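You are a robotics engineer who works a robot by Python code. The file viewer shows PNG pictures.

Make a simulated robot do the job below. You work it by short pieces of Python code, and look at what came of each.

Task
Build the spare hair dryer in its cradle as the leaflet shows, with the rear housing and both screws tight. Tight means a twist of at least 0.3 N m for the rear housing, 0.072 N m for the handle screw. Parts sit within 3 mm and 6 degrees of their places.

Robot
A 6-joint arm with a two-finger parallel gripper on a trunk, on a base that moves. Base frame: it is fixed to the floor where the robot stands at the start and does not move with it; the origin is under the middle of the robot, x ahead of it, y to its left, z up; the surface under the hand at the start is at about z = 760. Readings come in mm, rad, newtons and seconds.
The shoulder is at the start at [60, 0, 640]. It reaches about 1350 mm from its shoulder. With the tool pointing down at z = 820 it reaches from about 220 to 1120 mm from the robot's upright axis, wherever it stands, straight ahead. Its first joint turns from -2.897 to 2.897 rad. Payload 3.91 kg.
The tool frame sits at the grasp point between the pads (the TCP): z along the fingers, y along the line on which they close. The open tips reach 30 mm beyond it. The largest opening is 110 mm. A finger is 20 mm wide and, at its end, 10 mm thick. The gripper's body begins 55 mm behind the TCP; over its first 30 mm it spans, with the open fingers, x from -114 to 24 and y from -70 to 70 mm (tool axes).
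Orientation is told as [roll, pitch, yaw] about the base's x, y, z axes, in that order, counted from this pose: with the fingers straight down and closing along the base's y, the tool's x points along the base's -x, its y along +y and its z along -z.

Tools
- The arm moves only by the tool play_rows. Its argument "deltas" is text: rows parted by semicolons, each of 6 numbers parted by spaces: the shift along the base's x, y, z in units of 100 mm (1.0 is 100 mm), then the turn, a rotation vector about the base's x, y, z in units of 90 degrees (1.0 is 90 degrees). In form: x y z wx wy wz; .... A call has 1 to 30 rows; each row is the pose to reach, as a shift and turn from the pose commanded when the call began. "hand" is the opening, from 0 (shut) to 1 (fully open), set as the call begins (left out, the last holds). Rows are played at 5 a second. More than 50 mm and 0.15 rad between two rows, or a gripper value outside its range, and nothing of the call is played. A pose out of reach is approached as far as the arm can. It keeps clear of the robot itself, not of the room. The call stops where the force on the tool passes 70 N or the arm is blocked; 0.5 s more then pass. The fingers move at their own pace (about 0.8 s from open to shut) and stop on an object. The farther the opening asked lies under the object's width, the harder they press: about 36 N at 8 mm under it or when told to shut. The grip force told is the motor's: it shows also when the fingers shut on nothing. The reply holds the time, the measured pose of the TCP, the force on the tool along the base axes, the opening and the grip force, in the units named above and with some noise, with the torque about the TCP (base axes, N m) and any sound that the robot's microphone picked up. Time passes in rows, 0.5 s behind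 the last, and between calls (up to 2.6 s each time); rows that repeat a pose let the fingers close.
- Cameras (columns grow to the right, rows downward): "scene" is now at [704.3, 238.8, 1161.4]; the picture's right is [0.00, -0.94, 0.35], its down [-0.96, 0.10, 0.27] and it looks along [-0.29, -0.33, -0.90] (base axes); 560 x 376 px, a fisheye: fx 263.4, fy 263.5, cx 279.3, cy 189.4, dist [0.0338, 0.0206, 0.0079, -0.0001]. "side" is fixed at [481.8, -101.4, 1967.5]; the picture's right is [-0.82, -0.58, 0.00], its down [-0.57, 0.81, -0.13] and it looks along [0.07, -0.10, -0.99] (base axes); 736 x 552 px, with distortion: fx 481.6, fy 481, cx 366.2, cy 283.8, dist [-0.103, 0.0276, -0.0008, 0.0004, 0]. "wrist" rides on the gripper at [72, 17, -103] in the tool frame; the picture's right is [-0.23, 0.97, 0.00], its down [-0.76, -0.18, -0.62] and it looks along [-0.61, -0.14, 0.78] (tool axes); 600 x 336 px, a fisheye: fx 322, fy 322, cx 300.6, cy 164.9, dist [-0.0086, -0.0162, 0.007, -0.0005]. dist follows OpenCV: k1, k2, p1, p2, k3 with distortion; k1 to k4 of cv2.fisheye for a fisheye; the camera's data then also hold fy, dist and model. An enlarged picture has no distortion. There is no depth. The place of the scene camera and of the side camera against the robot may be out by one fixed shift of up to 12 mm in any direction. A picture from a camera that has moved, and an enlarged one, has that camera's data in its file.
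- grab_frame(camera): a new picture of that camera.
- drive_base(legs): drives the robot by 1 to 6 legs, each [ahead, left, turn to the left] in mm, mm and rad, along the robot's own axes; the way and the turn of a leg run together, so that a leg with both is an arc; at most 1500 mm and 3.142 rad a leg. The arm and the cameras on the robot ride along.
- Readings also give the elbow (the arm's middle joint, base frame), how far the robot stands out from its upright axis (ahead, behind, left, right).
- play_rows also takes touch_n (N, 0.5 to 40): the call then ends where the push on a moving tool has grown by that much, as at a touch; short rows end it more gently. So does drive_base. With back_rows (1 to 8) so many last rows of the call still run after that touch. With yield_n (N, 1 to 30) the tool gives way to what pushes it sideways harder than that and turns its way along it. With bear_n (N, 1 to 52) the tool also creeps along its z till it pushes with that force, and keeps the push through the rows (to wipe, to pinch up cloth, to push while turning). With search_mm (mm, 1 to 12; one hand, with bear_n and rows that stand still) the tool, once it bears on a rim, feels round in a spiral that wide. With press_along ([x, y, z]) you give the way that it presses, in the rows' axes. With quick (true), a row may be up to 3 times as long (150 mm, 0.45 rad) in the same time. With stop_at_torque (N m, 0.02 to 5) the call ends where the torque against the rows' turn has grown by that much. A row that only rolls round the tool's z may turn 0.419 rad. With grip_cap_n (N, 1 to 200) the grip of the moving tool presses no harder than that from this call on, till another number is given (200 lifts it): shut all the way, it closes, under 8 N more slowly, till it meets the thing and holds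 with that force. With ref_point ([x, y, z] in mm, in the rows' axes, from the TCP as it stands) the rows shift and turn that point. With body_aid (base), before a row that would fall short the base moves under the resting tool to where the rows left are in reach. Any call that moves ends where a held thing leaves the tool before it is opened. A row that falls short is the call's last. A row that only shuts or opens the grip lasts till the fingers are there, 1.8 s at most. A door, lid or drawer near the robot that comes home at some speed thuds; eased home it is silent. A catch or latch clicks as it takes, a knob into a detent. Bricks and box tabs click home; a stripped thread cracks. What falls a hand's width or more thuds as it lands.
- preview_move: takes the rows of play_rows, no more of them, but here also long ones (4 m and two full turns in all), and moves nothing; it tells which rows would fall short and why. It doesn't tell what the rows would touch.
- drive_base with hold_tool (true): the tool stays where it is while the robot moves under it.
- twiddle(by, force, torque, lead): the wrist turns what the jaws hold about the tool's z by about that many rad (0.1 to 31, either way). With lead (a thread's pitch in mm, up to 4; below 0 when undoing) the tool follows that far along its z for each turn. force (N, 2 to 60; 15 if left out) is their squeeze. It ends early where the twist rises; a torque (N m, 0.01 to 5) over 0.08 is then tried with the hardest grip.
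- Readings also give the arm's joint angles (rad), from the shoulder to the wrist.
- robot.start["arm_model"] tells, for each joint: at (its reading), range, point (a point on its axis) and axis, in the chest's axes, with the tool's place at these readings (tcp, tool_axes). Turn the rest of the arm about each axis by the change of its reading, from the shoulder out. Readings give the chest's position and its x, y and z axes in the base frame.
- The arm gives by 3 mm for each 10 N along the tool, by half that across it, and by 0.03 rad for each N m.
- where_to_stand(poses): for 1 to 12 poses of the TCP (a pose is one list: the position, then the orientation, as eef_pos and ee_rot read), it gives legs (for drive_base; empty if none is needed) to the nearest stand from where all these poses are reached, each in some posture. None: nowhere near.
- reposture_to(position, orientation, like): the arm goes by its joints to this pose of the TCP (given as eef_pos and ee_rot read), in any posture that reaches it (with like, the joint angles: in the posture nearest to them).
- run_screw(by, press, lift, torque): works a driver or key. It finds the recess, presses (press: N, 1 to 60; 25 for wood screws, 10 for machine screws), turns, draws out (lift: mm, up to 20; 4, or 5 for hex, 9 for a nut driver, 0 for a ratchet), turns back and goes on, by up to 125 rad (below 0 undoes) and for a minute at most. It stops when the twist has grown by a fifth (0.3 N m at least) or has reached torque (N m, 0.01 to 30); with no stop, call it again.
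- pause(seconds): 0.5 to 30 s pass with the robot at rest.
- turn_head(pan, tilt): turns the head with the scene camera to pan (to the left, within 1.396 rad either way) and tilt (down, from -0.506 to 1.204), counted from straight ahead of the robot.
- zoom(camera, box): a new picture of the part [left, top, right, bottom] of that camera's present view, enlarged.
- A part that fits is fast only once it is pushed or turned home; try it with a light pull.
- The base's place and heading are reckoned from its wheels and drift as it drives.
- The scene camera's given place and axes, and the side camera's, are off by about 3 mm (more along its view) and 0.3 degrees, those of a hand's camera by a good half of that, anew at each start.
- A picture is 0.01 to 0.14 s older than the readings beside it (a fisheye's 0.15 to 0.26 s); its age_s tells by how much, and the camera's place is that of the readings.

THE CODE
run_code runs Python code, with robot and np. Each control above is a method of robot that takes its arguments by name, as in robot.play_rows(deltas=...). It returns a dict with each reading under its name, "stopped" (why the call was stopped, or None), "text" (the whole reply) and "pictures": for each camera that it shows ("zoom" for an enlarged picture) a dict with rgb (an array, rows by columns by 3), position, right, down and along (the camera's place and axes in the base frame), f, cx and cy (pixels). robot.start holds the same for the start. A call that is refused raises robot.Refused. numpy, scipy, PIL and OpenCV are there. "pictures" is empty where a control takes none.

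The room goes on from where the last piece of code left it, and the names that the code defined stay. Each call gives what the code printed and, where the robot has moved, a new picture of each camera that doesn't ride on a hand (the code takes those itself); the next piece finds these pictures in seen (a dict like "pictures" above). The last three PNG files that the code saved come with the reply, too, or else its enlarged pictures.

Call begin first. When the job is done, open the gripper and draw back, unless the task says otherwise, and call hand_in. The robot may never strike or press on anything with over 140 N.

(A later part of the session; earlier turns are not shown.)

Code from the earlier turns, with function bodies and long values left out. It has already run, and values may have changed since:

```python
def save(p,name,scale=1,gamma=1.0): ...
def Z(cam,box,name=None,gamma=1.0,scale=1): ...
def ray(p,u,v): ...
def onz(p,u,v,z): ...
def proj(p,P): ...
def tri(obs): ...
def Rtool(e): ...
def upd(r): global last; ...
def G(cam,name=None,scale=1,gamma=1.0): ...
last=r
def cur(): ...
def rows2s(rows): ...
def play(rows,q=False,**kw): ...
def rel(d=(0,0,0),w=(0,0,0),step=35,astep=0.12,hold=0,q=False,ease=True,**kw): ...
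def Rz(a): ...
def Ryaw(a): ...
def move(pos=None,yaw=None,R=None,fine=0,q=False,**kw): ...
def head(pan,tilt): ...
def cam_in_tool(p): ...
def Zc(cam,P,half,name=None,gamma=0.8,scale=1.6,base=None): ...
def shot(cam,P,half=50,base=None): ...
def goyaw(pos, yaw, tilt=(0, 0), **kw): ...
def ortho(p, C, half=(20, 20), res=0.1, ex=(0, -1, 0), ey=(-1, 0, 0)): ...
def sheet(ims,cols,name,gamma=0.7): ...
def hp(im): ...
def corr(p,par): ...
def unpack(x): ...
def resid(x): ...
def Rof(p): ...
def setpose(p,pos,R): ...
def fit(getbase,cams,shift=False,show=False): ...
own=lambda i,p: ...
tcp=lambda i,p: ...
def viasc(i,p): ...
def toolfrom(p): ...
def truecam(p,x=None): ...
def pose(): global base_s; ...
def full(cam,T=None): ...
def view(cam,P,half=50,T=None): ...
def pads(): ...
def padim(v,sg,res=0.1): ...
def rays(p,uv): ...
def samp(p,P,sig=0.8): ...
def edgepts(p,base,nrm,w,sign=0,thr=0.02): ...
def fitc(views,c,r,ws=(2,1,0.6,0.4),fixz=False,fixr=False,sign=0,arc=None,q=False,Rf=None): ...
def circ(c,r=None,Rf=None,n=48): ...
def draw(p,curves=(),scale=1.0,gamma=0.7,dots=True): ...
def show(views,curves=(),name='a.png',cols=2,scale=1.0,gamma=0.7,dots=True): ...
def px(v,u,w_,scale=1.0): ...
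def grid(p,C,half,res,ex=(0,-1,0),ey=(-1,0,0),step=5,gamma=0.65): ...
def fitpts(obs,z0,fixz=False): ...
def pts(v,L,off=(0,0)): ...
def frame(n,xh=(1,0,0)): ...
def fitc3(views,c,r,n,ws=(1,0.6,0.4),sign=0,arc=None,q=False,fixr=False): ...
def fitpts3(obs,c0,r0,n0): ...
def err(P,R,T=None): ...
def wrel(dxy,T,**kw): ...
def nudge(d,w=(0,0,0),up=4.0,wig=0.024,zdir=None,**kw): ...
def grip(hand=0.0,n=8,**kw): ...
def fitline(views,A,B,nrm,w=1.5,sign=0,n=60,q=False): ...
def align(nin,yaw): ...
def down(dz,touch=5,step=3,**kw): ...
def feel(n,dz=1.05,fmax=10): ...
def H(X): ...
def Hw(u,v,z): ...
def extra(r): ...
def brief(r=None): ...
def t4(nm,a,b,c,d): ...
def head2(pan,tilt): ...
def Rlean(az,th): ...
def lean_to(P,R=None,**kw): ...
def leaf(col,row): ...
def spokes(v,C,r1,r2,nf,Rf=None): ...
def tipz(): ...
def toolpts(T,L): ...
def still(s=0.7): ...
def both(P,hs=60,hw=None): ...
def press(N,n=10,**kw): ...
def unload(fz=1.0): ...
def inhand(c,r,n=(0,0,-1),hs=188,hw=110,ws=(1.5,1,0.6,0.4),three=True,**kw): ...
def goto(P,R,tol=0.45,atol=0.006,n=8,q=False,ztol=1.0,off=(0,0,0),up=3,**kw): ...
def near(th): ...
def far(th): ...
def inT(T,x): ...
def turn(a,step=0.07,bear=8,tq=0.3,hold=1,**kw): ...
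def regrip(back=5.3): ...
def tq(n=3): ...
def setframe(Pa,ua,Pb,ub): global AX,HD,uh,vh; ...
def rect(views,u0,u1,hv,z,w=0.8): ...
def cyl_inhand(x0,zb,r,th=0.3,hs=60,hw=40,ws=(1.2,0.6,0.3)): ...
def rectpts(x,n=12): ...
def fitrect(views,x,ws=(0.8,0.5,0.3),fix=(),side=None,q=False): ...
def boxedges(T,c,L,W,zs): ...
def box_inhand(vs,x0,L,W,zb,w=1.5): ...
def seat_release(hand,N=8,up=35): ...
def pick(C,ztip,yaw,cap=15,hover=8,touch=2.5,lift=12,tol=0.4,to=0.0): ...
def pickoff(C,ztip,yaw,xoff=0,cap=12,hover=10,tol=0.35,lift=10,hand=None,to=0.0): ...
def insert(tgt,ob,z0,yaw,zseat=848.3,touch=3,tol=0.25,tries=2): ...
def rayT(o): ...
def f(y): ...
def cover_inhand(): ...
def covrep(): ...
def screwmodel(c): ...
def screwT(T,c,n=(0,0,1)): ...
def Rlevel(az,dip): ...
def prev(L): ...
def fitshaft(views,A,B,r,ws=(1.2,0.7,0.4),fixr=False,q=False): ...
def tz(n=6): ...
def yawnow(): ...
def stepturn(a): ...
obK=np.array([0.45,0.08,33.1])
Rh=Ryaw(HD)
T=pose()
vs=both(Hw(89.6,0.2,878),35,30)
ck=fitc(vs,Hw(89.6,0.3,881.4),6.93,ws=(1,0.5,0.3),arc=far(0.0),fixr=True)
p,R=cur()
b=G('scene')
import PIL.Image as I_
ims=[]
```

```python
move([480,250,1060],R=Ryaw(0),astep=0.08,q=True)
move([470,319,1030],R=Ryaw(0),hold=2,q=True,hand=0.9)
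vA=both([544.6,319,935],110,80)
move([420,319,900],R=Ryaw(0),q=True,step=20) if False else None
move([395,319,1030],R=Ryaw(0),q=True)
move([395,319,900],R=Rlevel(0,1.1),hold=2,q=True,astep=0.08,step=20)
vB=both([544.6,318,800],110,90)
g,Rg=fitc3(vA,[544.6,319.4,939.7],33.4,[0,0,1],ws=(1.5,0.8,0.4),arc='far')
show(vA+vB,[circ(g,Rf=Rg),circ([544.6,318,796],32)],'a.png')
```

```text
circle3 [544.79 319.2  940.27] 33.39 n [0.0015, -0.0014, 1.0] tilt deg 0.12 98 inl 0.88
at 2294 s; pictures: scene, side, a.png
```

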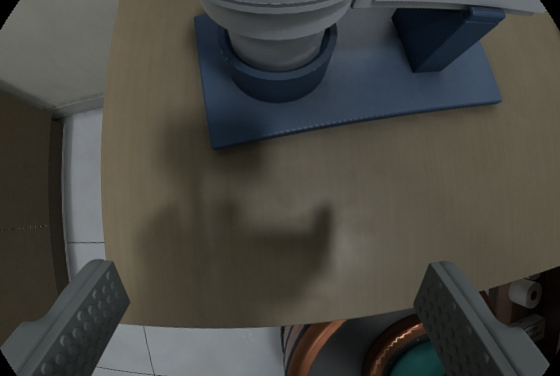

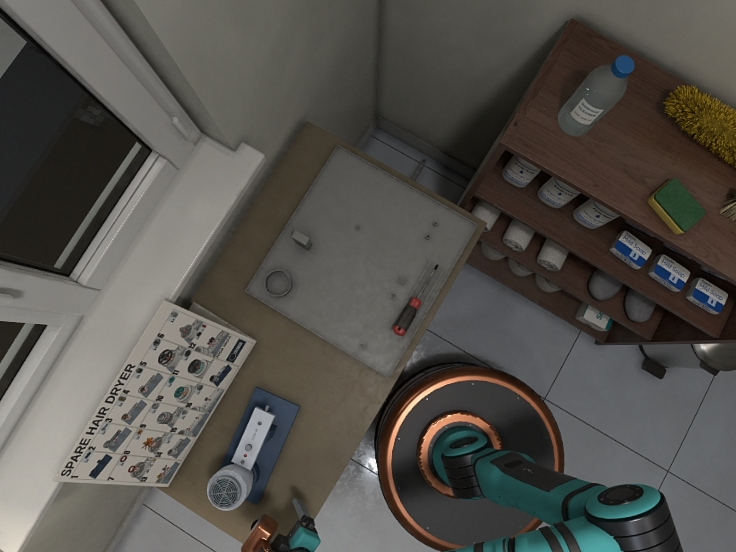

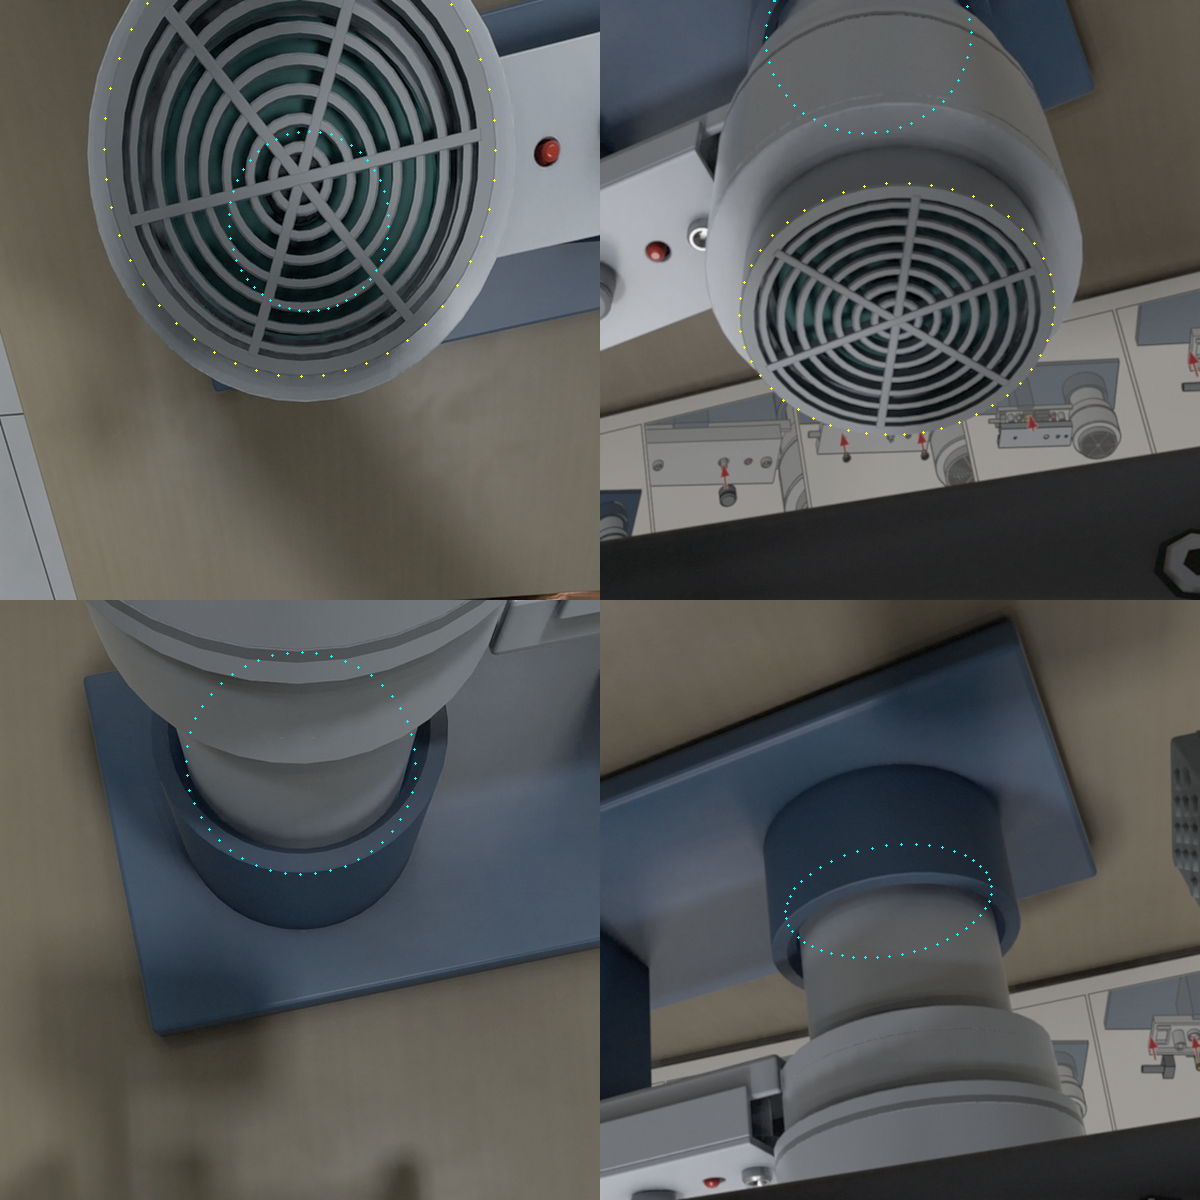

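```python
s,w=vB
obs=pts(s,[(152,735),(157,775),(178,815),(235,860),(302,874),(365,859),(420,812),(440,775),(447,730)],(0,600))+pts(w,[(773,950),(778,928),(820,893),(900,873),(980,880),(1012,900),(1020,922)],(600,600))
cr=fitpts(obs,806)
cr2=fitc(vB,cr[:3],cr[3],ws=(0.8,0.5,0.3),arc=near(0.1))
cb=fitc(vB,[cr2[0],cr2[1],768.4],cr2[3],ws=(2,1,0.5,0.3),arc=near(0.5),fixr=True)
print('offset of the dryer',(g[:2]-cr2[:2]).round(2))
show(vB,[circ(cr2),circ(cb)],'a.png',gamma=0.55)
```

```text
pts [543.49 318.66 809.82  37.66] 0.55
circle [544.39 318.59 809.53  37.91] n 112 inl 0.9 med 0.046
circle [546.06 318.56 767.9   37.91] n 77 inl 0.77 med 0.066
offset of the dryer [0.4  0.61]
at 2294 s; pictures: a.png
```

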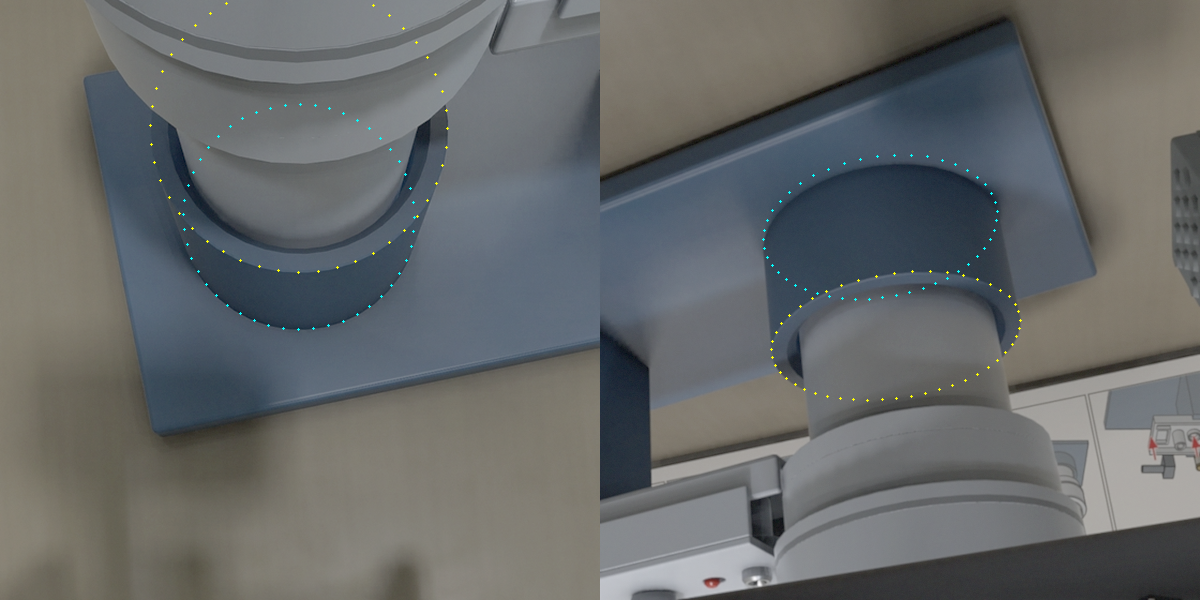

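```python
move([390,319,1060],R=Rlevel(0,1.1),q=True,step=20)
move([400,250,1120],R=Ryaw(0),q=True,astep=0.08)
move([420,0,1180],R=Ryaw(0),hold=2,hand=1.0)
still(2.0)
import PIL.Image as I_
a=G('side')['rgb']; b=robot.start['pictures']['side']['rgb']
I_.fromarray(np.hstack([b,a])).save('a.png')
```

```text
t 2302.5 pos [419.6, 3.0, 1182.3] rot [0.001, 0.0, -0.003] F [-0.2, -0.2, -0.3] T [0.0, -0.01, 0.01] w 110.1 gf 0.1  ['mean force: [-0.03, -0.16, 0.24]']
at 2305 s; pictures: scene, side, a.png
```

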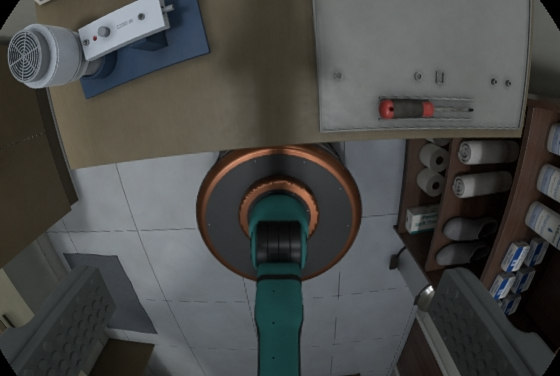

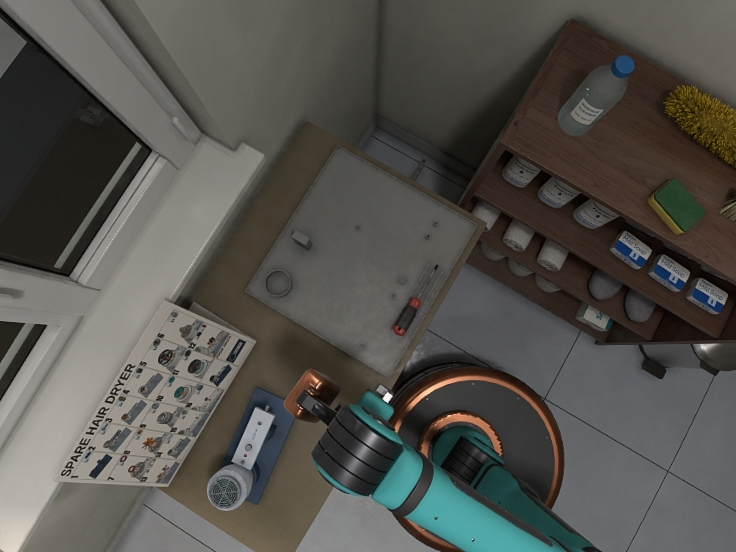

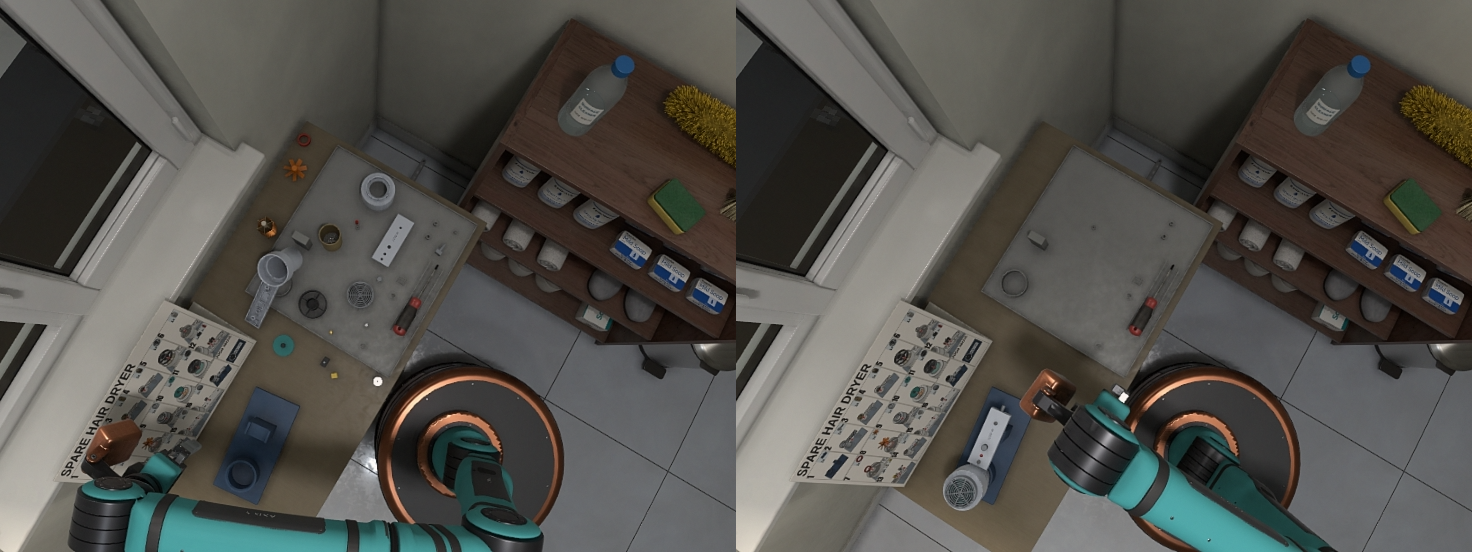

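Request:
hand_in()

```text
Handed in.
```

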